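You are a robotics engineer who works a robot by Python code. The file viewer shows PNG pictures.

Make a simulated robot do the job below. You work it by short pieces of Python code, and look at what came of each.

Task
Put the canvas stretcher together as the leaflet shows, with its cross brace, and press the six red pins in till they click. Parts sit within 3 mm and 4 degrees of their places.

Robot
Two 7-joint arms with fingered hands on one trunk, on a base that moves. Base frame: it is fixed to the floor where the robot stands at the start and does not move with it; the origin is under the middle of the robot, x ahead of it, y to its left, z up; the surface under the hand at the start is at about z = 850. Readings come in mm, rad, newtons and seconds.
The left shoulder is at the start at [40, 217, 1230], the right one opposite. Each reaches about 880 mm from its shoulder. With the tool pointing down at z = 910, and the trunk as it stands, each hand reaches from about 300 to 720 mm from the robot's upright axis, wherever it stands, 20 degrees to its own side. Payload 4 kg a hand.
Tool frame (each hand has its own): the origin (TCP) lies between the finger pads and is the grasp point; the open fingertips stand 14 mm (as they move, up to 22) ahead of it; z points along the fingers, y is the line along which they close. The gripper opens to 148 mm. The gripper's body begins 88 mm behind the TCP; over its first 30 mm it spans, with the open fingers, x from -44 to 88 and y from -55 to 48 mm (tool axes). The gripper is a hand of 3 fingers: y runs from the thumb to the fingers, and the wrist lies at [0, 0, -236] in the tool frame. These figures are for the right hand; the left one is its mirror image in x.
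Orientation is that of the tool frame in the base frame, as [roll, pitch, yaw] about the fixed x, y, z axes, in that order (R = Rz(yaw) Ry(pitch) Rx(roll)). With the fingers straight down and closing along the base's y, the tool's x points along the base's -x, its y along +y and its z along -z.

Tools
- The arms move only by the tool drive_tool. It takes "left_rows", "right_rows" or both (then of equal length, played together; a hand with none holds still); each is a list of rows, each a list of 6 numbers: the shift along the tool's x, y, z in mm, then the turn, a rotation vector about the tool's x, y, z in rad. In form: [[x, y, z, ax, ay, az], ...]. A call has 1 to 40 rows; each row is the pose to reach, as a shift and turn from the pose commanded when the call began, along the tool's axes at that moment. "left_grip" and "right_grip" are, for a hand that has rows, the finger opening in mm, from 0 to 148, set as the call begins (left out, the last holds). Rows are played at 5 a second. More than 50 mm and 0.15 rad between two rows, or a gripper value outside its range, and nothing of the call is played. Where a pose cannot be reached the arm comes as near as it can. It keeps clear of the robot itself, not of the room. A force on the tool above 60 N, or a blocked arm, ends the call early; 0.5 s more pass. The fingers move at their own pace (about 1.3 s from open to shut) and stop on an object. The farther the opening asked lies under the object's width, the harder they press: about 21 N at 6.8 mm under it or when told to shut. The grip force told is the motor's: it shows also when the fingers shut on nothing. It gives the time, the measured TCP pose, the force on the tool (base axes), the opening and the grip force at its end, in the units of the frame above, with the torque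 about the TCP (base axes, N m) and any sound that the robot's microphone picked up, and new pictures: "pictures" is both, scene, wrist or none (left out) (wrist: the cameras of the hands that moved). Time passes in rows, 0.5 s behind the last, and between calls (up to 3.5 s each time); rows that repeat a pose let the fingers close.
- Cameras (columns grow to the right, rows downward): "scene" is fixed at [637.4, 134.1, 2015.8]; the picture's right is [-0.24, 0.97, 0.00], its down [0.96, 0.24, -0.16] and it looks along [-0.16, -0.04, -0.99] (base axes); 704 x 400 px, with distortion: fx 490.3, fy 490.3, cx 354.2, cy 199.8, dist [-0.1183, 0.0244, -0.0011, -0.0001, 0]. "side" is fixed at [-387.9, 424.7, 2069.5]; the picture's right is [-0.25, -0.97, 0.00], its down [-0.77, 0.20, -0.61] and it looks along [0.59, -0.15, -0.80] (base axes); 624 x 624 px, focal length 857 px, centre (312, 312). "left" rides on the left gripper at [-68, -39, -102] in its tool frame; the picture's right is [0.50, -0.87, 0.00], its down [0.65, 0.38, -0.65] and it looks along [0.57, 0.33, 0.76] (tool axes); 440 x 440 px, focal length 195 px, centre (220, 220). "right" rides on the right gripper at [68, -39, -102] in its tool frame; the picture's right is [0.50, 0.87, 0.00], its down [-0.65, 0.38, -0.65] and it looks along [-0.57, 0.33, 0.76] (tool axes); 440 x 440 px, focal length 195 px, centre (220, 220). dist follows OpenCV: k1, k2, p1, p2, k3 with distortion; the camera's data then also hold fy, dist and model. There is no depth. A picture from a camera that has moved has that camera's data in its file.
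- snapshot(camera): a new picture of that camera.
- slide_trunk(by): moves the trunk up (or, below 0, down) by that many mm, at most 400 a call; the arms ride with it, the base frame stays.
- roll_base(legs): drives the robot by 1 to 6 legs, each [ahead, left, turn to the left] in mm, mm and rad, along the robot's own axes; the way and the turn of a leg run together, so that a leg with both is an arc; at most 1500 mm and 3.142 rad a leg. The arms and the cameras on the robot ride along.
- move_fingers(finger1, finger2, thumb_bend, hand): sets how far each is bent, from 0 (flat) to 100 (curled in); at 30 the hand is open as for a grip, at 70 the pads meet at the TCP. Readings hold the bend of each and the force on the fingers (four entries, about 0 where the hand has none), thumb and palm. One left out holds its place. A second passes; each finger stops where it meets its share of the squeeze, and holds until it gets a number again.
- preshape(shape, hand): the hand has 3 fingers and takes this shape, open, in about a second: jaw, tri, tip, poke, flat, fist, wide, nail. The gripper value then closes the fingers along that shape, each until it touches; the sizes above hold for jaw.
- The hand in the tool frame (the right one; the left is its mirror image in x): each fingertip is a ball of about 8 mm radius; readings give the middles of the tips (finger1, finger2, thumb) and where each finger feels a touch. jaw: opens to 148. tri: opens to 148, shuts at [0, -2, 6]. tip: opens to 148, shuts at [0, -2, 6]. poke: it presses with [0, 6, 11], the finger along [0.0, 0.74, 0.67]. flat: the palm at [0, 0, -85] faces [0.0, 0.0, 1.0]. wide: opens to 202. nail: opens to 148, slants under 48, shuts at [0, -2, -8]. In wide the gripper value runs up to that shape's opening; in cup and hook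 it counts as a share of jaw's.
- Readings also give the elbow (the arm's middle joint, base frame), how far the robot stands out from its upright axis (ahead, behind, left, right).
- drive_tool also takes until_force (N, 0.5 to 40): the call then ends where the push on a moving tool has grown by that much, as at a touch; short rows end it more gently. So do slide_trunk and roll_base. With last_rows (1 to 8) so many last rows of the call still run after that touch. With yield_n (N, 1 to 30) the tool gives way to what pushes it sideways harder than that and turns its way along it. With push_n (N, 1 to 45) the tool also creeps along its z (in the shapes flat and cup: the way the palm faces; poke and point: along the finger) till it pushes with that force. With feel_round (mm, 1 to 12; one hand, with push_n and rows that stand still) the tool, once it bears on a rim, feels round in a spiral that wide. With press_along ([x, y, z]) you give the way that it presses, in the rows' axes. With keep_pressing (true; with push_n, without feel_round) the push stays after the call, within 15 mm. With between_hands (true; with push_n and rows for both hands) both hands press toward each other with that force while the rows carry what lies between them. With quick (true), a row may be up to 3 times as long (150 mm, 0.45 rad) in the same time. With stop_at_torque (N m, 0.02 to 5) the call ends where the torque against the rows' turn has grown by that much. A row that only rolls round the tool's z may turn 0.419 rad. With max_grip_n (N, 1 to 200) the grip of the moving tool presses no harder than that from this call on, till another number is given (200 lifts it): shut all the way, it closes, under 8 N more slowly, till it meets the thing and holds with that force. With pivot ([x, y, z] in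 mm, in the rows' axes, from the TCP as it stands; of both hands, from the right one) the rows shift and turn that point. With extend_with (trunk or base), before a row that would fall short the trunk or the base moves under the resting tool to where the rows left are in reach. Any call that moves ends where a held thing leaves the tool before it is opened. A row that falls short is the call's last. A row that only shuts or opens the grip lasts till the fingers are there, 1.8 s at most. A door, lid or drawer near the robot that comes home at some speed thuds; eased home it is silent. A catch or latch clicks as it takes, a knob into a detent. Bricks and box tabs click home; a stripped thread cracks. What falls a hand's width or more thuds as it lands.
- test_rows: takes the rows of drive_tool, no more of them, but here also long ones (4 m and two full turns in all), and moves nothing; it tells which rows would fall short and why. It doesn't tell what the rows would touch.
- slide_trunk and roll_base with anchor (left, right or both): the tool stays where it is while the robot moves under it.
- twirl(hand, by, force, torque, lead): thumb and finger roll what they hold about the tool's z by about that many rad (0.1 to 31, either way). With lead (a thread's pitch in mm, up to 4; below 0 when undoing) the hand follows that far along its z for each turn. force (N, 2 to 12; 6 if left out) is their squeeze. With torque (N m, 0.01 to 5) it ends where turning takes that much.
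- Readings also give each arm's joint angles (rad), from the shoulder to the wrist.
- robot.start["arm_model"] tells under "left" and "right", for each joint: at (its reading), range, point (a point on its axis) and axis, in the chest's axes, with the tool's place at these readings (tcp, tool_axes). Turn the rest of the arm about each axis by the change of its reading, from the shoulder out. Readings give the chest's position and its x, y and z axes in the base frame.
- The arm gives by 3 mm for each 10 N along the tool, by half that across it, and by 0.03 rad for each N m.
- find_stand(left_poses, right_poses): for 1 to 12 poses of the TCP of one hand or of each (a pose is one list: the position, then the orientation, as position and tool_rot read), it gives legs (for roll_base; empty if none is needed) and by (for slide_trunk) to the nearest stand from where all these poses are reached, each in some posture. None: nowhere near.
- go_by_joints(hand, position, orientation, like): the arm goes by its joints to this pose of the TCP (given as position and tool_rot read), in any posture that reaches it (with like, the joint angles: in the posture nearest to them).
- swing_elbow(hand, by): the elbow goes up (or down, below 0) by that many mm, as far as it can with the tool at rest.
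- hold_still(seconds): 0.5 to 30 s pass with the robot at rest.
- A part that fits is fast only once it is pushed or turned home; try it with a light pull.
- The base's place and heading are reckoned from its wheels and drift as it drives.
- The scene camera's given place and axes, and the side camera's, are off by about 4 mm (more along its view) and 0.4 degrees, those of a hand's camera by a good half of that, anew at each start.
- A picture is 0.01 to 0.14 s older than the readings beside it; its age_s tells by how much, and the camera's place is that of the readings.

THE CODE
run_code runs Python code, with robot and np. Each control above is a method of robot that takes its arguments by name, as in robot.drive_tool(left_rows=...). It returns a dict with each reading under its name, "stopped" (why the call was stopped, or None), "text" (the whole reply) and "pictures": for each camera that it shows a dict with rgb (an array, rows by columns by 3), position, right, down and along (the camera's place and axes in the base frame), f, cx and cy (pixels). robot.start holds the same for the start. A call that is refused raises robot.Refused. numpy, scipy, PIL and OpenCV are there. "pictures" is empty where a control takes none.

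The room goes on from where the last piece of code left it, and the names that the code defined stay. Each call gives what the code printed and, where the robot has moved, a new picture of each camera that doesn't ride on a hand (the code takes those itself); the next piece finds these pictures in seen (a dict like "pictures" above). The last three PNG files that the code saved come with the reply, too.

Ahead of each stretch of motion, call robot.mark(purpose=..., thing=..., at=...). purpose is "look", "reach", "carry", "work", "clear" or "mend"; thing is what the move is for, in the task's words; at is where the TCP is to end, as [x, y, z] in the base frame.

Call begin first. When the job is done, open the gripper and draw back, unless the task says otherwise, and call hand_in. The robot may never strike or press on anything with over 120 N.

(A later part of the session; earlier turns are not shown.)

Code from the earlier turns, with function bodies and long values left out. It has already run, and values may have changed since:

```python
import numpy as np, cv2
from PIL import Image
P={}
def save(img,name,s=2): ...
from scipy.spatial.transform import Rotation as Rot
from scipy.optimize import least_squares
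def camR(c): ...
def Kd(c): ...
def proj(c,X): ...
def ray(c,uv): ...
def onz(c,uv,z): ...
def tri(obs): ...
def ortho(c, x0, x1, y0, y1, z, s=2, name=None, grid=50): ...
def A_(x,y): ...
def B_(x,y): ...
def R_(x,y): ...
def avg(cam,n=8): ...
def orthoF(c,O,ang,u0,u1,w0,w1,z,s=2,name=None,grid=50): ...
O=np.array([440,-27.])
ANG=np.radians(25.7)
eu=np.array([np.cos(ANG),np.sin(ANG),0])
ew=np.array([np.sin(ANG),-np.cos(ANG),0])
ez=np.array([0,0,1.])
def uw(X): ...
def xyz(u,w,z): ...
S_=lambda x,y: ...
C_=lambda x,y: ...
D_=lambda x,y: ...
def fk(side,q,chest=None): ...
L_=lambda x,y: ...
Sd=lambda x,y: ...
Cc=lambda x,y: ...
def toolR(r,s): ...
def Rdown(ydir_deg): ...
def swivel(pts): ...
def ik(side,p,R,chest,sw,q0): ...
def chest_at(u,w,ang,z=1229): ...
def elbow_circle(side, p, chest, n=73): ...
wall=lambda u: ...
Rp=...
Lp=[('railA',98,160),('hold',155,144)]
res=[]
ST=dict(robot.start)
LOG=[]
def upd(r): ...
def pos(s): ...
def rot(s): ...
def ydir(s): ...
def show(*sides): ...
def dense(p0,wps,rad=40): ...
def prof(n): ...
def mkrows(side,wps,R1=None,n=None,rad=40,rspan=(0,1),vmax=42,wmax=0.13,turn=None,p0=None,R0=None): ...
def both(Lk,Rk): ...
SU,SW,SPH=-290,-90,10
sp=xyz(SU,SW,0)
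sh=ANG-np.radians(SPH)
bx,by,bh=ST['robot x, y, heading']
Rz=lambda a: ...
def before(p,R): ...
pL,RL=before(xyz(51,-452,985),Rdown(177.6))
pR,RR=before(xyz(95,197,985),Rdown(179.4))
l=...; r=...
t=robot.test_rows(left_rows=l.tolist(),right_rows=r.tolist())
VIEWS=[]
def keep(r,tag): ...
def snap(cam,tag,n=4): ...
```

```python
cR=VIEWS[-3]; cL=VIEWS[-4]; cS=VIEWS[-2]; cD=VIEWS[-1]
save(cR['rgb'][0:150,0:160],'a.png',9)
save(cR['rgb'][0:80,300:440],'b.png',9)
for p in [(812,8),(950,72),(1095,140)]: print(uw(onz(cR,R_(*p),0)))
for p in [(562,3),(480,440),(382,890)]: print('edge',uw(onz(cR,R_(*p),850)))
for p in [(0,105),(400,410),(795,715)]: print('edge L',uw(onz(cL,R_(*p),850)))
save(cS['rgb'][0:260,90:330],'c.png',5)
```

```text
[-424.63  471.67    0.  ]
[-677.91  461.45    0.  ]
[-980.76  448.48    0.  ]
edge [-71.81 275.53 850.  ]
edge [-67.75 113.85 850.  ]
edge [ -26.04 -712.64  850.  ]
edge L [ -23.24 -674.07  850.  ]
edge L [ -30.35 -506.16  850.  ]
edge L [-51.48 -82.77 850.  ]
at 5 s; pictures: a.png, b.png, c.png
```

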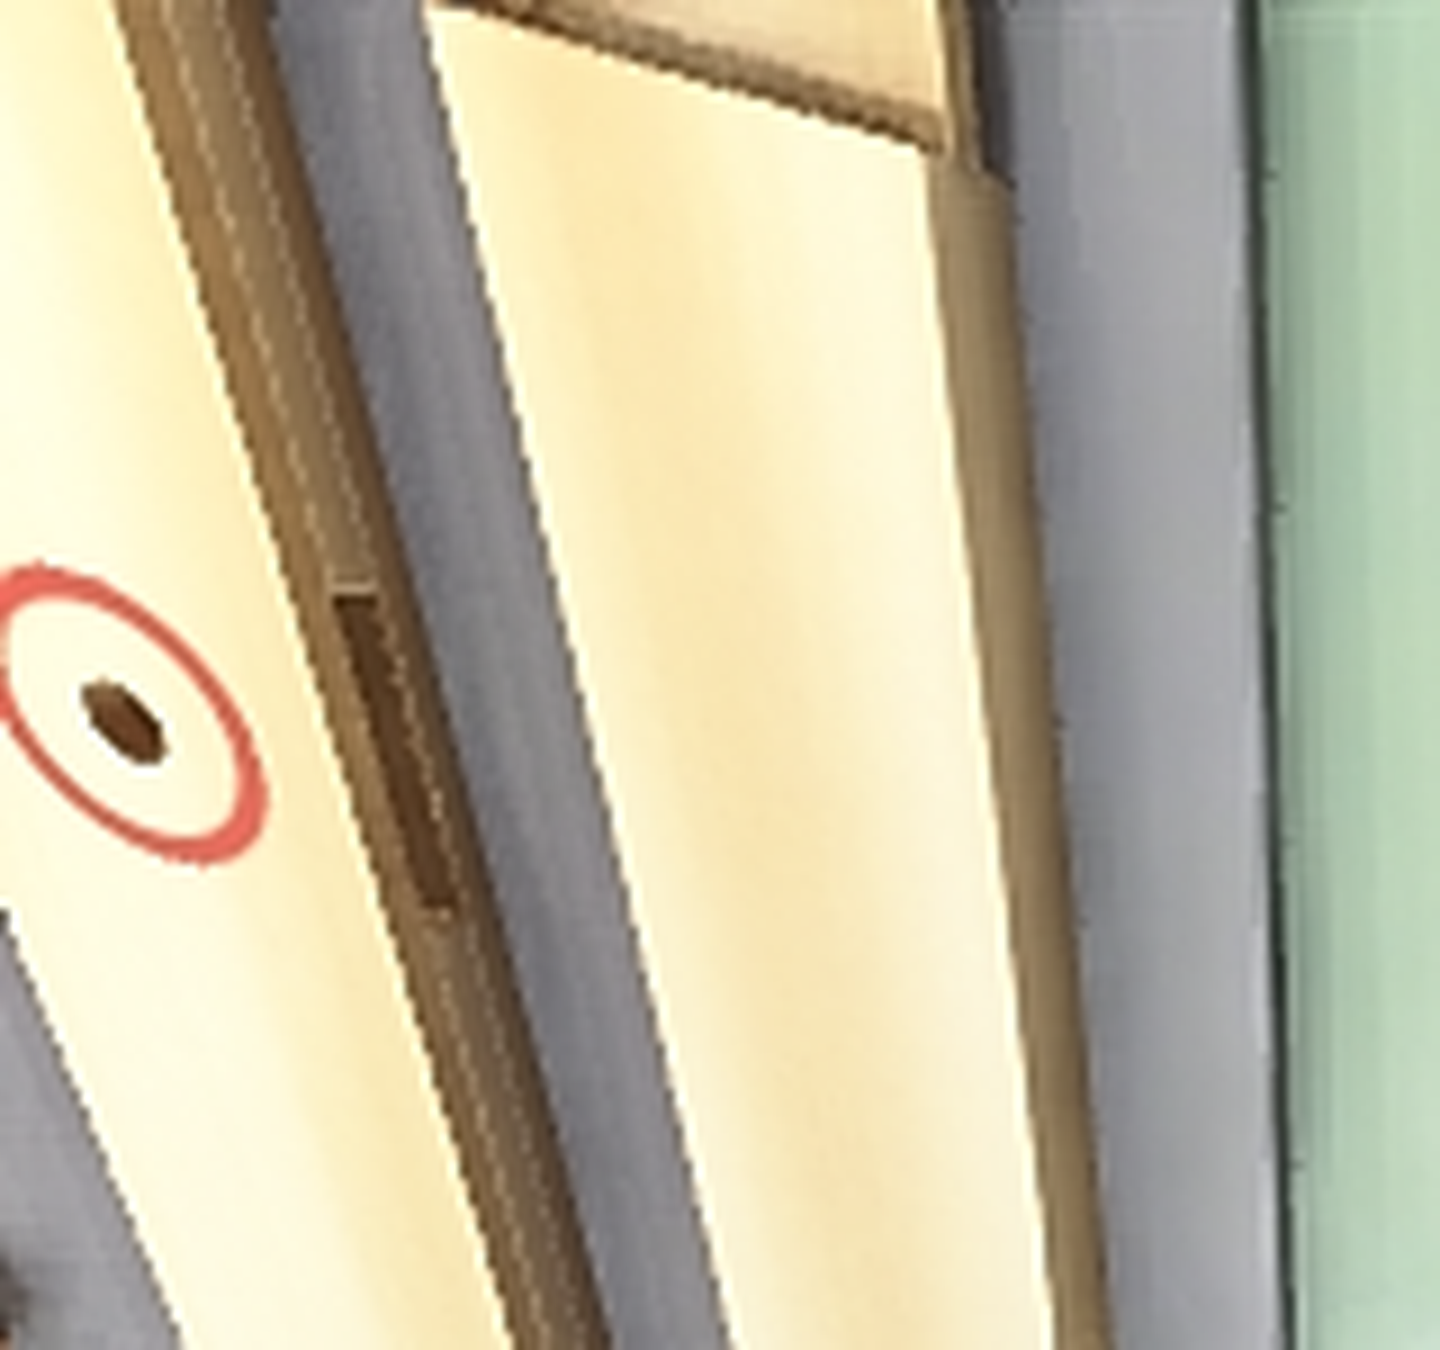

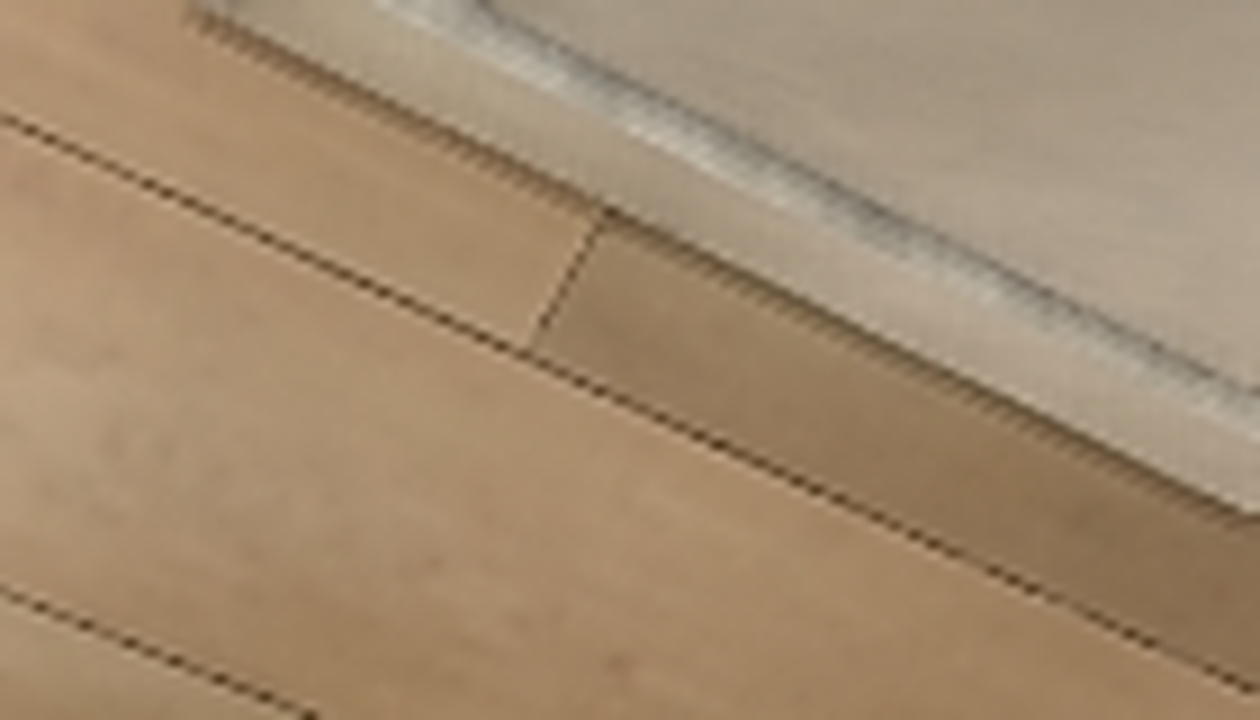

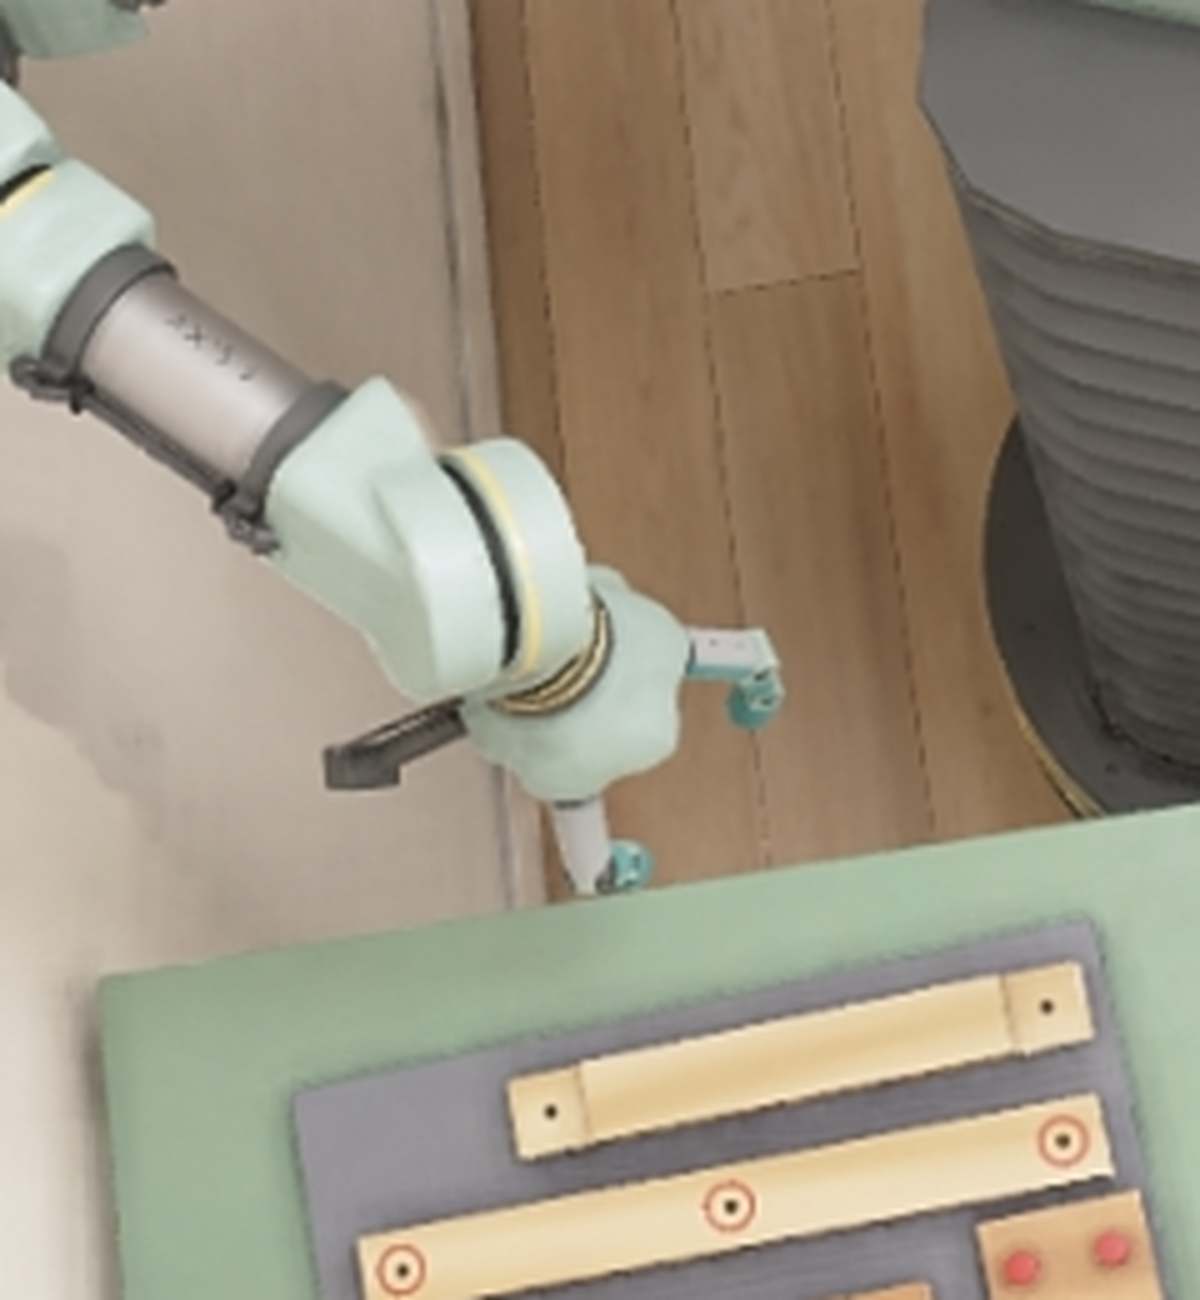

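```python
robot.mark(purpose='reach',thing='the rail on the mat (elbow tucked in for the wall)',at=pos('right').round().tolist())
r=upd(robot.swing_elbow(hand='right',by=-180)); show('right'); print(r['text'][:300])
def chest(): return (np.array(ST['chest position']),np.array(ST['chest axes']).T)
def sw(s): return swivel(fk(s,ST[s+'_joint angles'],chest())[2])
print(sw('right'),sw('left'))
def after(p):
    return sp+Rz(sh-bh)@(np.array(p)-np.array([bx,by,0]))
print(uw(after(ST['right_elbow'])))
```

```text
t 7.0 stopped None
right uwz [-93.5 168.7 985.3] ydir 163.6 tilt(u,w) deg [0.02 0.06] F [0.5 0.3 0.5] T [-0.02 -0.01 -0.02] gap 79.7 gf 0.1
   q [1.094, 0.745, -0.939, 2.079, -2.834, 2.623, -0.061] elbow [-308.  319. 1114.] tips [[40.9, 23.5, 5.8], [-41.3, 23.7, 5.6], [-0.4, -48.3, 5.7]] ff [0.0, 0.1, 0.1, 0.1, 0.0, 0.0]
   chest [-380.2 -214.9 1229.1] base [2.6, -2.8, -0.002] out [509.0, 276.0, 652.0, 522.0]
clock: 7.0
left_position: [277.1, 412.2, 987.0]
left_tool_rot: [3.14, -0.001, -1.444]
left_ft_force: [0.1, -0.4, -0.7]
left_ft_torque: [0.01, 0.0, -0.02]
left_finger_gap: 148.2
left_finger_force: 0.1
left_shape: jaw
left_bend: [30.0, 30.0, 30.0]
left_finger forces: [0.0, 0.0, 0.0, 0.1, 0.0, 0.1]
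lef
-25.72499656374738 1.3832656082653652
[ -73.23  399.58 1114.2 ]
at 7 s; pictures: scene, side
```

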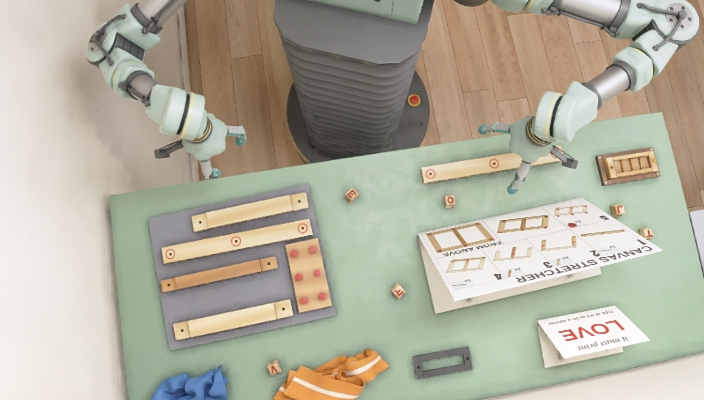

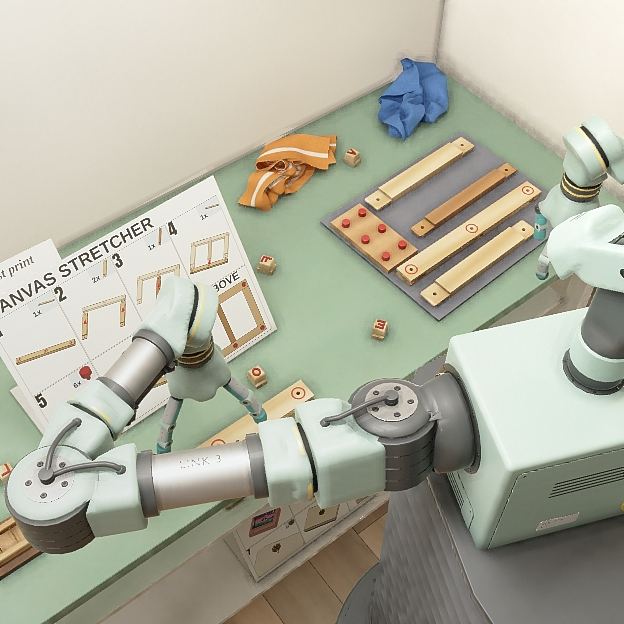

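```python
wall=lambda u:503+0.045*(u+100)
qn=np.array(ST['right_joint angles'])
keyR=[('railA',98,197,180),('brace pre',155,330,180),('st2 pre',315,290,180),('st1 pick',35,152,180),('st1 pre',-5,296,180),('st1 pre off',-5,255,180),('rail2',155,425,90),('pin near',-5,371,150),('pin far',315,371,150),('pin nl',-5,131,150)]
for zc in (1229,1300):
    chs=chest_at(SU,SW,sh,zc); print('z',zc)
    for nm,u,w,yd in keyR:
        out=[]
        for s_ in (-70,-25,0,60):
            q,e,pts=ik('right',xyz(u,w,870),Rdown(yd),chs,s_,qn); E=uw(pts[3])
            out.append('sw%4.0f clr%4.0f z%5.0f q5 %.2f e%.0f'%(swivel(pts),wall(E[0])-68-E[1],E[2],q[4],e))
        print('%-11s'%nm,' | '.join(out))
```

```text
z 1229
railA       sw -26 clr  50 z 1049 q5 -2.86 e4 | sw -24 clr  49 z 1052 q5 -2.86 e0 | sw  -0 clr  24 z 1148 q5 -2.38 e0 | sw  47 clr  94 z 1316 q5 -1.76 e0
brace pre   sw -29 clr  33 z 1062 q5 -2.86 e3 | sw -25 clr  28 z 1073 q5 -2.79 e0 | sw  -0 clr   3 z 1154 q5 -2.28 e0 | sw  46 clr  47 z 1292 q5 -1.46 e0
st2 pre     sw -70 clr 220 z 1159 q5 -2.86 e3 | sw -25 clr 190 z 1145 q5 -2.59 e0 | sw  -0 clr 186 z 1159 q5 -2.11 e0 | sw  57 clr 201 z 1188 q5 -1.02 e0
st1 pick    sw -23 clr  48 z 1045 q5 -2.86 e4 | sw -22 clr  48 z 1049 q5 -2.86 e0 | sw  -0 clr  29 z 1140 q5 -2.48 e0 | sw  47 clr 112 z 1320 q5 -2.06 e0
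st1 pre     sw -23 clr -13 z 1045 q5 -2.86 e4 | sw -22 clr -15 z 1049 q5 -2.86 e0 | sw  -0 clr -47 z 1140 q5 -2.47 e0 | sw  35 clr -27 z 1282 q5 -2.11 e1
st1 pre off sw -22 clr  -6 z 1045 q5 -2.86 e4 | sw -21 clr  -7 z 1050 q5 -2.86 e0 | sw  -0 clr -36 z 1137 q5 -2.50 e0 | sw  38 clr  -4 z 1289 q5 -2.16 e1
rail2       sw -31 clr  20 z 1074 q5 -2.86 e3 | sw -25 clr  12 z 1088 q5 -2.75 e0 | sw  -0 clr  -9 z 1156 q5 -2.24 e0 | sw  46 clr  22 z 1273 q5 -1.34 e1
pin near    sw -25 clr -19 z 1047 q5 -2.86 e4 | sw -24 clr -21 z 1051 q5 -2.86 e0 | sw  -0 clr -57 z 1146 q5 -2.41 e0 | sw  32 clr -51 z 1269 q5 -2.01 e2
pin far     sw -70 clr 179 z 1160 q5 -2.04 e14 | sw -25 clr 179 z 1160 q5 -1.99 e14 | sw  -0 clr 179 z 1160 q5 -1.82 e14 | sw  60 clr 179 z 1160 q5 -1.26 e14
pin nl      sw -21 clr  49 z 1045 q5 -2.86 e5 | sw -19 clr  48 z 1051 q5 -2.86 e1 | sw  -0 clr  35 z 1133 q5 -2.55 e0 | sw  47 clr 126 z 1316 q5 -2.25 e0
z 1300
railA       sw -25 clr  61 z 1089 q5 -2.86 e4 | sw -23 clr  60 z 1093 q5 -2.86 e0 | sw  -0 clr  36 z 1175 q5 -2.46 e0 | sw  48 clr 103 z 1329 q5 -1.88 e0
brace pre   sw -30 clr  52 z 1099 q5 -2.86 e3 | sw -25 clr  44 z 1112 q5 -2.78 e0 | sw  -0 clr  18 z 1184 q5 -2.32 e0 | sw  50 clr  60 z 1313 q5 -1.44 e0
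st2 pre     sw -70 clr 223 z 1191 q5 -2.06 e9 | sw -25 clr 223 z 1191 q5 -2.01 e9 | sw  -0 clr 223 z 1191 q5 -2.29 e9 | sw  60 clr 223 z 1191 q5 -1.25 e9
st1 pick    sw -20 clr  53 z 1091 q5 -2.86 e5 | sw -19 clr  52 z 1097 q5 -2.86 e1 | sw  -0 clr  38 z 1166 q5 -2.59 e0 | sw  47 clr 116 z 1325 q5 -2.23 e0
st1 pre     sw -21 clr   1 z 1091 q5 -2.86 e5 | sw -19 clr  -3 z 1096 q5 -2.86 e1 | sw  -0 clr -33 z 1167 q5 -2.58 e0 | sw  42 clr -15 z 1311 q5 -2.23 e1
st1 pre off sw -19 clr   5 z 1093 q5 -2.86 e6 | sw -17 clr   1 z 1099 q5 -2.86 e1 | sw  -0 clr -23 z 1163 q5 -2.62 e0 | sw  43 clr   8 z 1311 q5 -2.31 e0
rail2       sw -33 clr  42 z 1111 q5 -2.86 e3 | sw -25 clr  30 z 1128 q5 -2.72 e0 | sw  -0 clr   8 z 1187 q5 -2.25 e0 | sw  52 clr  36 z 1296 q5 -1.24 e0
pin near    sw -24 clr  -1 z 1089 q5 -2.86 e4 | sw -22 clr  -4 z 1093 q5 -2.86 e0 | sw  -0 clr -43 z 1173 q5 -2.50 e0 | sw  41 clr -40 z 1310 q5 -2.05 e1
pin far     sw -70 clr 182 z 1192 q5 -1.97 e25 | sw -25 clr 182 z 1192 q5 -1.94 e25 | sw  -0 clr 182 z 1192 q5 -1.77 e25 | sw  60 clr 182 z 1192 q5 -1.25 e25
pin nl      sw -17 clr  50 z 1096 q5 -2.86 e6 | sw -14 clr  48 z 1105 q5 -2.86 e1 | sw  -0 clr  42 z 1158 q5 -2.68 e0 | sw  46 clr 126 z 1315 q5 -2.42 e0
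at 7 s; pictures: none, as the robot has not moved
```

```python
Rp=[('brace park',165,300),('st2 pre',308,255),('st1 pre',-10,262),('rail2',150,402),('pin near',-10,352),('pin far',308,352),('park',150,-122)]
res=[]
for ur in (-285,):
  for W in range(-260,-100,10):
    for ph in range(-12,16,2):
        ch_=chest_at(ur,W,ANG-np.radians(ph),1200); m={}
        for nm,u,w in Rp:
            f,d=elbow_circle('right',xyz(u,w,868),ch_)
            if f is None: m[nm]=641-d; continue
            e=uw(f[0](0)); m[nm]=min((641-d)*2.5,wall(e[0])-68-e[1])
        best=-999
        for az in (50,70,90):
            t=np.radians(40); zt=np.sin(t)*(np.cos(np.radians(az))*eu+np.sin(np.radians(az))*ew)-np.cos(t)*ez
            wr=xyz(150,112,880)-245*zt
            f,d=elbow_circle('left',wr-236*ez,ch_)
            if f is not None: best=max(best,min((641-d)*2.5,(f[1](0)+0.40)*366))
        m['press']=best
        res.append((ur,W,ph,m))
b=sorted(res,key=lambda r:-min(v for k,v in r[3].items()))[:10]
for r in b: print('  ',r[:3],{k:round(v) for k,v in r[3].items()})
```

```text
(-285, -170, -6) {'brace park': 55, 'st2 pre': 140, 'st1 pre': 28, 'rail2': 44, 'pin near': 28, 'pin far': 36, 'park': 292, 'press': 30}
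   (-285, -170, -4) {'brace park': 56, 'st2 pre': 125, 'st1 pre': 25, 'rail2': 45, 'pin near': 25, 'pin far': 22, 'park': 292, 'press': 45}
   (-285, -160, -8) {'brace park': 45, 'st2 pre': 136, 'st1 pre': 21, 'rail2': 34, 'pin near': 22, 'pin far': 61, 'park': 291, 'press': 27}
   (-285, -180, -6) {'brace park': 64, 'st2 pre': 131, 'st1 pre': 38, 'rail2': 54, 'pin near': 38, 'pin far': 23, 'park': 292, 'press': 19}
   (-285, -160, -6) {'brace park': 46, 'st2 pre': 141, 'st1 pre': 18, 'rail2': 34, 'pin near': 18, 'pin far': 48, 'park': 291, 'press': 40}
   (-285, -170, -8) {'brace park': 54, 'st2 pre': 144, 'st1 pre': 30, 'rail2': 44, 'pin near': 32, 'pin far': 49, 'park': 291, 'press': 16}
   (-285, -160, -4) {'brace park': 47, 'st2 pre': 133, 'st1 pre': 16, 'rail2': 35, 'pin near': 15, 'pin far': 34, 'park': 292, 'press': 55}
   (-285, -150, -10) {'brace park': 36, 'st2 pre': 124, 'st1 pre': 14, 'rail2': 25, 'pin near': 15, 'pin far': 86, 'park': 291, 'press': 24}
   (-285, -160, -10) {'brace park': 45, 'st2 pre': 132, 'st1 pre': 24, 'rail2': 35, 'pin near': 25, 'pin far': 74, 'park': 291, 'press': 13}
   (-285, -160, -2) {'brace park': 48, 'st2 pre': 117, 'st1 pre': 14, 'rail2': 35, 'pin near': 13, 'pin far': 20, 'park': 293, 'press': 71}
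at 7 s; pictures: none, as the robot has not moved
```

```python
SU,SW,SPH=-287,-175,-5
sp=xyz(SU,SW,0); sh=ANG-np.radians(SPH)
bx,by,bh=ST['robot x, y, heading']; th=sh-bh
d=(Rz(-bh)@(sp-np.array([bx,by,0])))[:2]
V=np.array([[np.sin(th),-(1-np.cos(th))],[1-np.cos(th),np.sin(th)]])/th
v=np.linalg.solve(V,d); print(d,v,th)
robot.mark(purpose='reach',thing='the stretcher parts on the mat',at=after(pos('right')).round().tolist())
r=upd(robot.roll_base(legs=[[float(v[0]),float(v[1]),float(th)]])); show(); print(uw(list(ST['robot x, y, heading'][:2])+[0]),np.degrees(ST['robot x, y, heading'][2]))
for k in ('left','right','scene','side'): snap(k,'m2')
save(VIEWS[-4]['rgb'],'left.png',2.5); save(VIEWS[-3]['rgb'],'right.png',2.5)
```

```text
[102.88   9.23] [102.87 -18.66] 0.5378160803622591
t 9.0 stopped None
left uwz [ -54.1 -617.7  988.2] ydir 193.1 tilt(u,w) deg [0.01 0.18] F [ 0.8  0.2 -1.8] T [-0.01  0.02  0.01] gap 148.2 gf 0.1
   q [1.351, 1.623, -1.379, 2.388, -2.178, 1.868, 0.3] elbow [-294. -766. 1232.] tips [[-70.5, 40.7, 6.1], [70.9, 41.3, 5.4], [0.0, -81.9, 6.0]] ff [0.1, 0.0, 0.0, 0.0, 0.1, 0.0]
right uwz [161.3  -4.  984.7] ydir 195.1 tilt(u,w) deg [0.1  0.03] F [0.5 0.5 0.1] T [0.01 0.02 0.02] gap 79.7 gf 0.0
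   q [1.096, 0.747, -0.941, 2.08, -2.833, 2.623, -0.058] elbow [  59.  236. 1115.] tips [[40.9, 23.5, 5.8], [-41.3, 23.7, 5.6], [-0.4, -48.3, 5.7]] ff [0.0, 0.0, 0.1, 0.1, 0.1, 0.1]
   chest [-283.3 -179.5 1228.6] base [101.7, 9.6, 0.55] out [507.0, 276.0, 652.0, 523.0]
[-288.96 -179.69    0.  ] 31.51267873219528
at 9 s; pictures: scene, side, left.png, right.png
```

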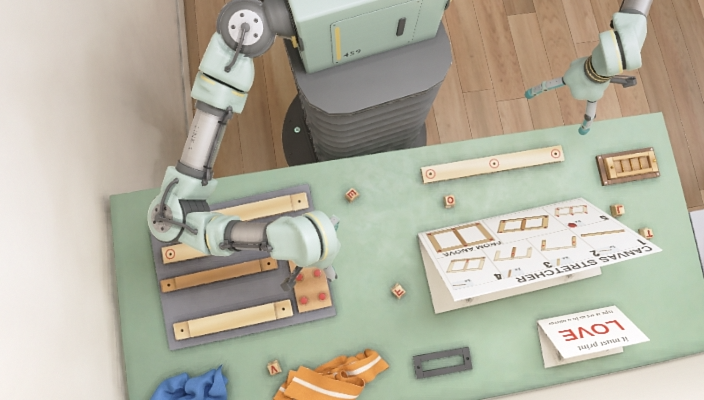

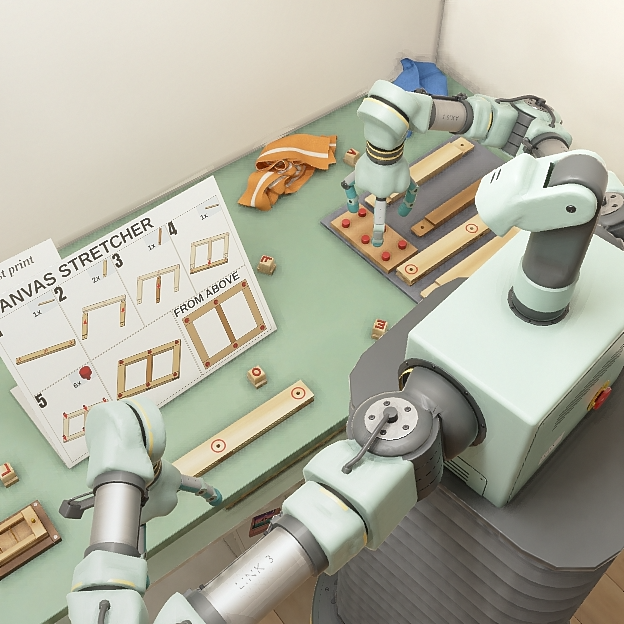

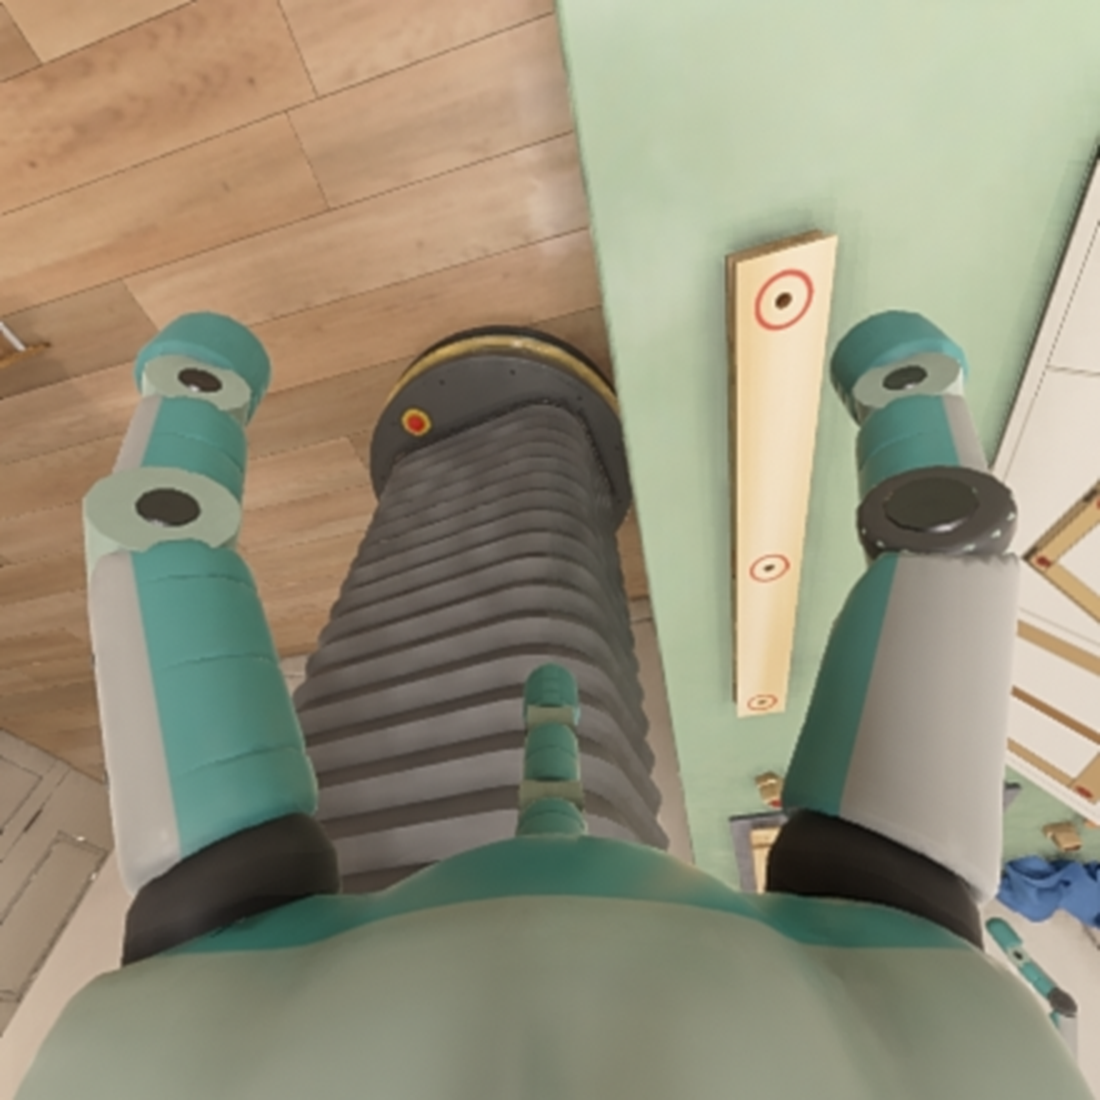

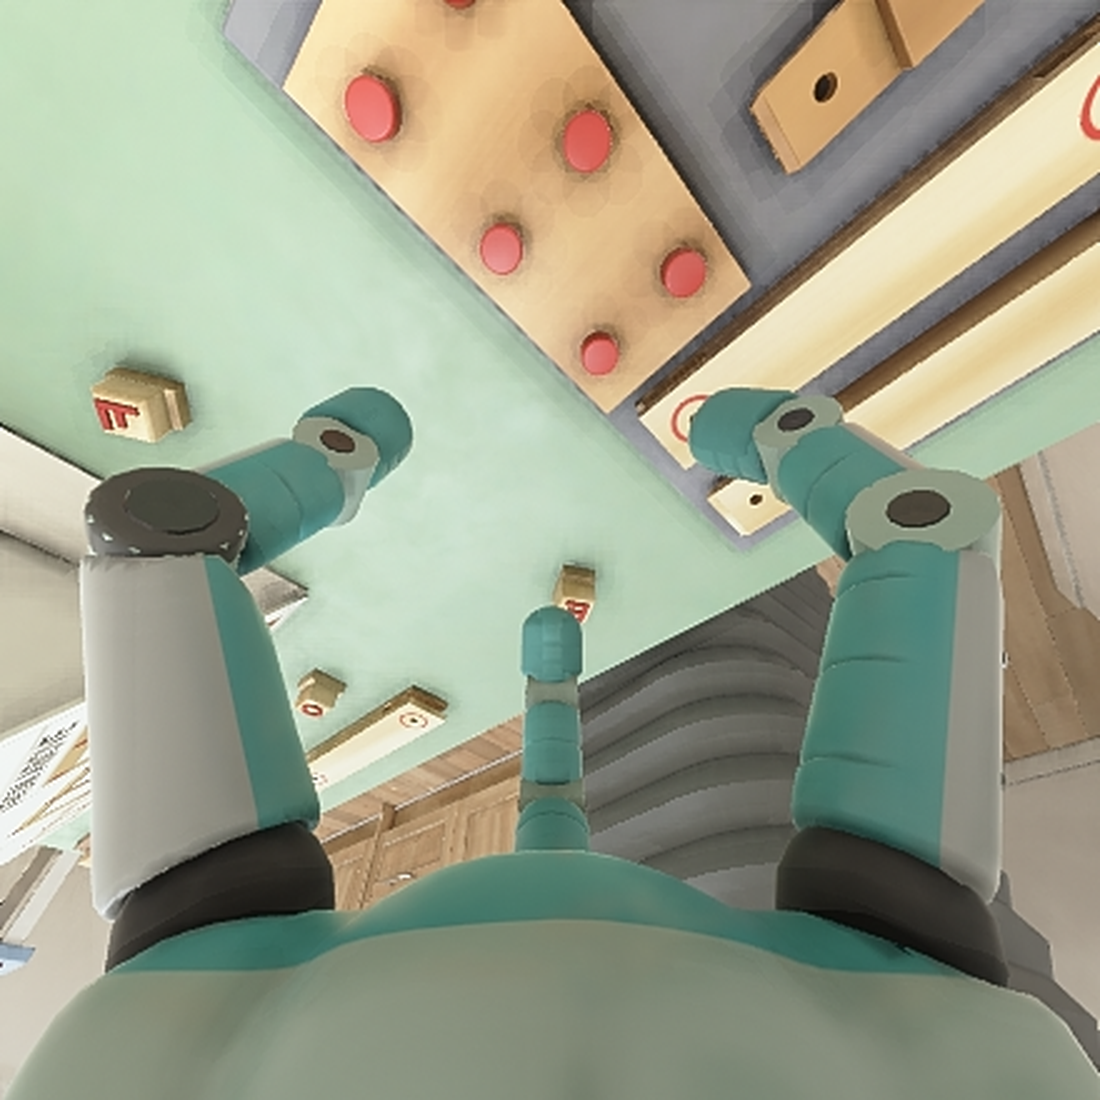

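```python
def patch(c,X,h=16,s=6):
    g=(np.arange(int(2*h*s))+.5)/s-h
    UU,WW=np.meshgrid(-g,g,indexing='ij')
    Pt=np.array(X)[None]+UU.ravel()[:,None]*eu+WW.ravel()[:,None]*ew
    uv=proj(c,Pt).astype(np.float32)
    im=cv2.remap(c['rgb'],uv[:,0].reshape(UU.shape),uv[:,1].reshape(UU.shape),cv2.INTER_CUBIC,borderValue=(0,0,255))
    return im,UU,WW
from scipy import ndimage as ndi
def find(c,X,kind,h=18):
    X=np.array(X,float)
    if (X-c['position'])@c['along']<20: return None
    H,W_=c['rgb'].shape[:2]; uv=proj(c,X)[0]
    if not(3<uv[0]<W_-3 and 3<uv[1]<H-3): return None
    for it in range(3):
        im,UU,WW=patch(c,X,h); f=im.astype(float); rr=np.hypot(UU,WW)
        if kind=='pin':
            m=(f[...,0]-f[...,1])/(f[...,0]+f[...,1]+20)-0.6*(f[...,1]-f[...,2])/(f[...,0]+f[...,1]+20)
            top=np.percentile(m[rr<10],80); bg=np.median(m[rr>14])
            if top-bg<0.12: return None
            wgt=np.clip((m-bg-0.3*(top-bg))/(0.4*(top-bg)),0,1); lab,n=ndi.label(wgt>0.02); i=np.unravel_index(np.argmax(ndi.gaussian_filter(m,12)*(rr<12)),m.shape); wgt=wgt*(lab==lab[i])
        else:
            g=f[...,0]; gs=ndi.gaussian_filter(g,6); i=np.unravel_index(np.argmin(gs+1000*(rr>(h-6 if it==0 else 4))),g.shape)
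            r2=np.hypot(UU-UU[i],WW-WW[i]); bg=np.median(g[(r2>6)&(r2<9)]); dk=np.percentile(g[r2<2],50)
            if bg-dk<40: return None
            wgt=np.clip((bg-g-0.15*(bg-dk))/(0.7*(bg-dk)),0,1)*(r2<6)
        if wgt.sum()<1: return None
        X=X+eu*(wgt*UU).sum()/wgt.sum()+ew*(wgt*WW).sum()/wgt.sum()
    return proj(c,X)[0],patch(c,X,h)[0],wgt.sum()/36
LM={}
for k,(u,w,z) in dict(A0=(102,36,872),A1=(100,197,872),A2=(98,357,872),B0=(35,-287,869),B1=(42,-447,869),B2=(49,-607,869),
  S10=(37,32,866),S11=(38,272,866),K0=(167,131,866),K1=(169,372,866),S20=(278,117,866),S21=(280,357,866),
  P0=(156,23,869),P1=(156,68,869),P2=(212,23,869),P3=(212,68,869),P4=(267,23,869),P5=(267,68,869)).items(): LM[k]=xyz(u,w,z)
def sheet(items,name,ncol=12,sz=108):
    rows=(len(items)+ncol-1)//ncol; S=np.full((rows*sz,ncol*sz,3),255,np.uint8)
    for i,(t,im) in enumerate(items):
        im=cv2.resize(im,(sz,sz),interpolation=cv2.INTER_AREA); cv2.drawMarker(im,(sz//2,sz//2),(0,255,255),cv2.MARKER_CROSS,7,1); cv2.putText(im,t,(1,11),0,0.42,(0,0,255),1)
        S[i//ncol*sz:(i//ncol+1)*sz,i%ncol*sz:(i%ncol+1)*sz]=im
    Image.fromarray(S).save(name)
items=[];CAND={}
for vi,c in enumerate(VIEWS):
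    if c['cam'] in('scene','side') and c['tag']!='m1': continue
    for k,X in LM.items():
        if c['cam'] in('left','right') and np.linalg.norm(X-c['position'])>560: continue
        f=find(c,X,'pin' if k[0]=='P' else 'hole')
        if f: CAND[(vi,k)]=f[0]; items.append(('%d %s'%(vi,k),f[1]))
print([(i,c['cam'],c['tag']) for i,c in enumerate(VIEWS)])
sheet(items,'a.png')
```

```text
[(0, 'scene', 'start'), (1, 'side', 'start'), (2, 'left', 'start'), (3, 'right', 'start'), (4, 'left', 'm1'), (5, 'right', 'm1'), (6, 'scene', 'm1'), (7, 'side', 'm1'), (8, 'left', 'm2'), (9, 'right', 'm2'), (10, 'scene', 'm2'), (11, 'side', 'm2')]
at 9 s; pictures: a.png
```

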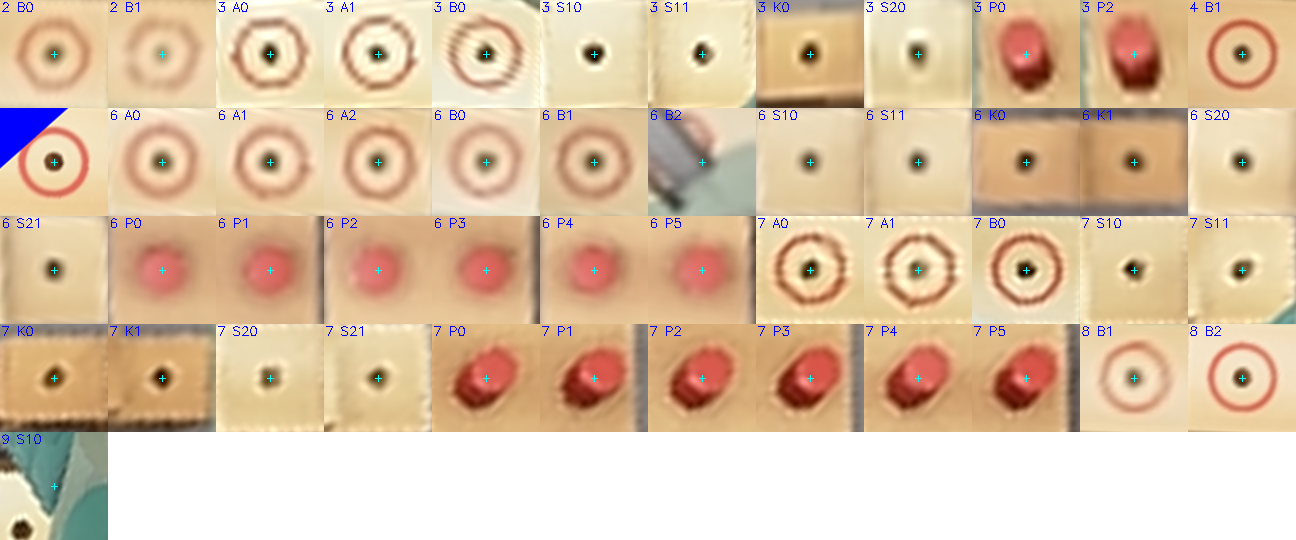

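```python
OBS={k:v for k,v in CAND.items() if k[1][0]!='P' and k not in [(6,'B2'),(9,'S10')]}
def seed(vi,k,uv,z,kind='hole',h=12):
    c=VIEWS[vi]; f=find(c,onz(c,uv,z),kind,h)
    if f: OBS[(vi,k)]=f[0]; return ('%d %s'%(vi,k),f[1])
    print('no',vi,k); return ('none',np.zeros((10,10,3),np.uint8))
it=[seed(4,'B0',R_(744,560),869),seed(5,'A1',R_(35,201),872),seed(5,'S10',R_(285,558),866),seed(8,'B0',R_(762,702),869),
    seed(9,'K0',R_(825,87),866),seed(9,'S10',R_(756,499),866),seed(9,'B0',R_(413,720),869),seed(2,'B2',R_(531,658),869),
    seed(10,'B2',proj(VIEWS[10],LM['B2'])[0],869,h=16),seed(11,'B1',proj(VIEWS[11],LM['B1'])[0]+[1,-1],869,h=16),seed(1,'B2',(131,503),869),seed(7,'A2',(528,191),872)]
def pintop(c,uv0,z=872):
    X=onz(c,uv0,z)
    for i in range(3):
        im,UU,WW=patch(c,X,14); f=im.astype(float); rr=np.hypot(UU,WW)
        ref=np.median(f[rr<3.5],0); d=np.linalg.norm(f-ref,axis=2); m=ndi.binary_opening(d<42,iterations=4); lab,n=ndi.label(m); m=ndi.binary_fill_holes(lab==lab[84,84])
        X=X+eu*UU[m].mean()+ew*WW[m].mean()
    return proj(c,X)[0],patch(c,X,14)[0],2*np.sqrt(m.sum()/36/np.pi)
for vi,k,uv in [(9,'P0',R_(599,355)),(9,'P1',R_(683,273)),(9,'P2',R_(501,250)),(9,'P3',R_(587,142)),(9,'P4',R_(369,109)),(5,'P1',R_(17,474)),(5,'P0',R_(55,539))]+[(6,k,CAND[(6,k)]) for k in LM if k[0]=='P']+[(7,k,CAND[(7,k)]+[0,-.6]) for k in LM if k[0]=='P']:
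    f=pintop(VIEWS[vi],uv); OBS[(vi,k)]=f[0]; it.append(('%d %s %.1f'%(vi,k,f[2]),f[1]))
sheet(it,'a.png')
CAMS=['scene','side','left','right']
def corr(c,cp,odo=None):
    # cp: 6 numbers in the camera's own axes ; odo: dx,dy,dth applied to views from before the roll
    d=dict(c); Rc=camR(c).T; p=c['position']+Rc@cp[:3]; Rc=Rc@Rot.from_rotvec(cp[3:]).as_matrix()
    if odo is not None:
        M=Rz(odo[2]); pc=np.array([100,0,0.]); p=pc+M@(p-pc)+np.r_[odo[:2],0]; Rc=M@Rc
    d['position']=p; d['right'],d['down'],d['along']=Rc.T; return d
def vcorr(c,CP,odo):
    old=c['cam'] in('scene','side') or c['tag'] in('start','m1')
    return corr(c,CP[CAMS.index(c['cam'])],odo if old else None)
def BA(extra=None):
    keys=sorted({k for _,k in OBS}); x0=np.r_[np.zeros(27),np.concatenate([LM[k] for k in keys])]
    byv={}
    for (vi,k),uv in OBS.items(): byv.setdefault(vi,[]).append((keys.index(k),uv))
    def f(x,rep=False):
        CP=x[:24].reshape(4,6); odo=x[24:27]; L=x[27:].reshape(-1,3); Ld=dict(zip(keys,L)); r=[]
        for vi,lst in byv.items():
            e=proj(vcorr(VIEWS[vi],CP,odo),L[[i for i,_ in lst]])-np.array([u for _,u in lst])
            sg=np.array([[0.35 if keys[i][0]=='P' else 0.2] for i,_ in lst])*(1.5 if VIEWS[vi]['cam'] in('left','right') else 1)
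            if rep: print(vi,VIEWS[vi]['cam'],{keys[i]:tuple(np.round(x_,1).tolist()) for (i,_),x_ in zip(lst,e)})
            r.append((e/sg).ravel())
        for i in range(4):
            sc=1 if i<2 else .6; r.append(CP[i,:3]/(sc*np.array([4,4,7] if i<2 else [4,4,4]))); r.append(CP[i,3:]/(sc*np.radians(.4)))
        r.append(odo/np.array([15,15,.03]))
        for g in (['A0','A1','A2'],['B0','B1','B2'],['S10','S11','K0','K1','S20','S21'],['P%d'%i for i in range(6)]):
            z=np.array([Ld[k][2] for k in g if k in Ld]); r.append((z-z.mean())/.1)
        if extra: r.append(extra(Ld,CP))
        return np.concatenate(r)
    s=least_squares(f,x0,loss='soft_l1',f_scale=2,x_scale='jac'); f(s.x,True)
    global CP,ODO
    CP=s.x[:24].reshape(4,6); ODO=s.x[24:27]
    cov=np.linalg.inv(s.jac.T@s.jac); sd=np.sqrt(np.diag(cov))
    for i,k in enumerate(keys): LM[k]=s.x[27+3*i:30+3*i]; print(k,uw(LM[k]).round(1),sd[27+3*i:30+3*i].round(1))
    for i in range(4): print(CAMS[i],CP[i,:3],np.degrees(CP[i,3:]),sd[6*i:6*i+3])
    print('odo',ODO[:2],np.degrees(ODO[2]))
BA()
```

```text
no 2 B2
2 left {'B0': (0.1, 0.0), 'B1': (-0.1, 0.0)}
3 right {'A0': (-0.2, -0.1), 'A1': (0.1, -0.3), 'B0': (-0.0, 0.7), 'S10': (-0.1, 0.3), 'S11': (0.2, -0.3), 'K0': (-0.1, -0.2), 'S20': (-0.0, -0.1)}
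4 left {'B1': (0.2, 0.2), 'B2': (0.0, 0.0), 'B0': (-0.1, 0.1)}
6 scene {'A0': (0.0, 0.1), 'A1': (-0.1, -0.0), 'A2': (0.0, 0.0), 'B0': (0.1, 0.1), 'B1': (0.1, 0.0), 'S10': (0.1, 0.1), 'S11': (0.0, 0.1), 'K0': (-0.2, 0.1), 'K1': (-0.0, -0.0), 'S20': (-0.0, -0.0), 'S21': (-0.0, -0.0), 'P0': (-0.0, -0.5), 'P1': (0.0, -0.2), 'P2': (0.4, -0.4), 'P3': (-0.0, -0.2), 'P4': (0.2, 0.2), 'P5': (-0.0, -0.1)}
7 side {'A0': (-0.0, 0.1), 'A1': (0.1, 0.1), 'B0': (-0.1, 0.0), 'S10': (0.0, -0.0), 'S11': (0.0, -0.1), 'K0': (0.1, -0.0), 'K1': (-0.0, -0.0), 'S20': (-0.1, -0.0), 'S21': (-0.0, 0.0), 'A2': (0.0, 0.0), 'P0': (-0.1, -0.0), 'P1': (0.2, 0.1), 'P2': (-0.2, 0.0), 'P3': (-0.0, 0.0), 'P4': (-0.3, -0.1), 'P5': (-0.1, -0.1)}
8 left {'B1': (-0.1, -0.1), 'B2': (-0.0, -0.5), 'B0': (-0.2, 0.1)}
5 right {'A1': (-0.3, 0.1), 'S10': (0.3, 0.9), 'P1': (-0.4, -0.0), 'P0': (-0.1, 0.3)}
9 right {'K0': (-0.2, 0.0), 'S10': (0.2, -0.2), 'B0': (0.4, -0.1), 'P0': (0.1, -0.3), 'P1': (-0.2, 0.0), 'P2': (0.3, -0.5), 'P3': (-0.1, -0.1), 'P4': (0.6, -0.0)}
10 scene {'B2': (-0.1, -0.0)}
11 side {'B1': (-0.1, 0.0)}
1 side {'B2': (0.1, -0.1)}
A0 [ 98.4  27.5 874.9] [0.6 0.5 1.8]
A1 [ 96.5 186.4 874.9] [0.7 0.7 1.8]
A2 [ 94.9 345.3 874.9] [0.9 0.8 1.8]
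B0 [  32.7 -297.   867.6] [0.5 0.5 1.7]
B1 [  39.8 -455.4  867.6] [0.5 0.5 1.7]
B2 [  46.7 -613.5  867.6] [0.7 0.7 1.7]
K0 [162.8 121.7 869. ] [0.5 0.6 1.7]
K1 [164.8 362.9 869. ] [0.9 0.9 1.7]
P0 [152.2  14.6 878.8] [0.6 0.6 1.7]
P1 [152.4  57.7 878.8] [0.6 0.6 1.7]
P2 [207.4  14.2 878.8] [0.6 0.6 1.7]
P3 [207.6  57.3 878.8] [0.6 0.6 1.7]
P4 [262.4  13.6 878.8] [0.5 0.6 1.7]
P5 [262.5  56.8 878.8] [0.8 0.8 1.7]
S10 [ 33.5  23.3 869. ] [0.6 0.5 1.7]
S11 [ 34.  264.8 869. ] [0.8 0.7 1.7]
S20 [272.  107.7 869. ] [0.7 0.7 1.7]
S21 [274.3 349.2 869. ] [0.9 0.9 1.7]
scene [ 3.48 -2.73  2.61] [ 0.15  0.15 -0.06] [2.54 3.67 2.04]
side [-1.53  0.95 -2.09] [-0.    0.16 -0.06] [2.79 2.63 2.37]
left [ 0.87 -0.31 -0.46] [-0.22  0.03  0.11] [1.11 1.44 1.39]
right [ 1.66 -0.45 -0.45] [ 0.39 -0.19 -0.18] [0.78 1.34 1.29]
odo [-0.68 -0.31] -0.11827064625462437
at 9 s; pictures: a.png
```

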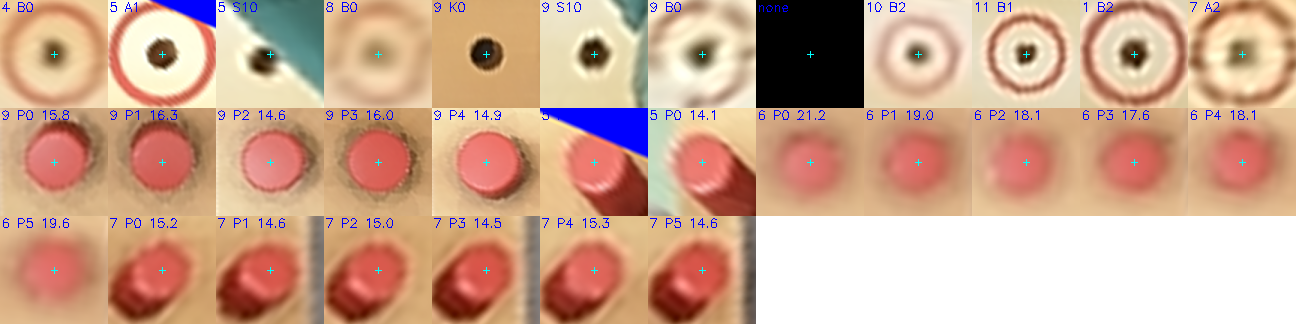

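```python
OBS.pop((5,'S10'))
def V_(i): return vcorr(VIEWS[i],CP,ODO)
orthoF(V_(6),O,ANG,-40,340,-30,420,875,s=3.4,name='a.png',grid=20)
orthoF(V_(9),O,ANG,0,300,-30,230,869,s=4.5,name='b.png',grid=10)
# mat corners and block corners
for nm,obs in dict(matNL=[(V_(1),A_(695,1048)),(V_(0),B_(1074,145)),(V_(3),R_(681,381)),(V_(9),R_(746,548))],
                   matFL=[(V_(1),A_(103,556)),(V_(0),B_(1236,928)),(V_(9),R_(224,36))],
                   blkNR=[(V_(1),A_(590,698)),(V_(0),B_(932,512)),(V_(9),R_(751,287))],
                   blkNL=[(V_(1),A_(443,798)),(V_(0),B_(1127,468)),(V_(9),R_(608,412))],
                   blkFL=[(V_(1),A_(153,567)),(V_(0),B_(1212,872)),(V_(9),R_(285,88))]).items():
    X,e=tri(obs); print(nm,uw(X).round(1),e)
```

```text
matNL [ -6.8  -4.4 855. ] [array([-0.1,  0.6]), array([-0.9, -0.2]), array([-0.7,  0.6]), array([-1.6,  0.8])]
matFL [310.2  -8.  856.8] [array([-0.2, -0.3]), array([0.1, 0.1]), array([1.2, 0.6])]
blkNR [128.1  75.  869.5] [array([-0.2, -0.1]), array([ 0.1, -0.4]), array([ 0. , -0.8])]
blkNL [127.6  -1.5 869.9] [array([-0.3,  0.2]), array([-0.5,  0.1]), array([-0.4,  0.5])]
blkFL [287.   -3.4 866.3] [array([-0.4, -0.3]), array([-0. ,  0.1]), array([1.4, 1. ])]
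at 9 s; pictures: a.png, b.png
```

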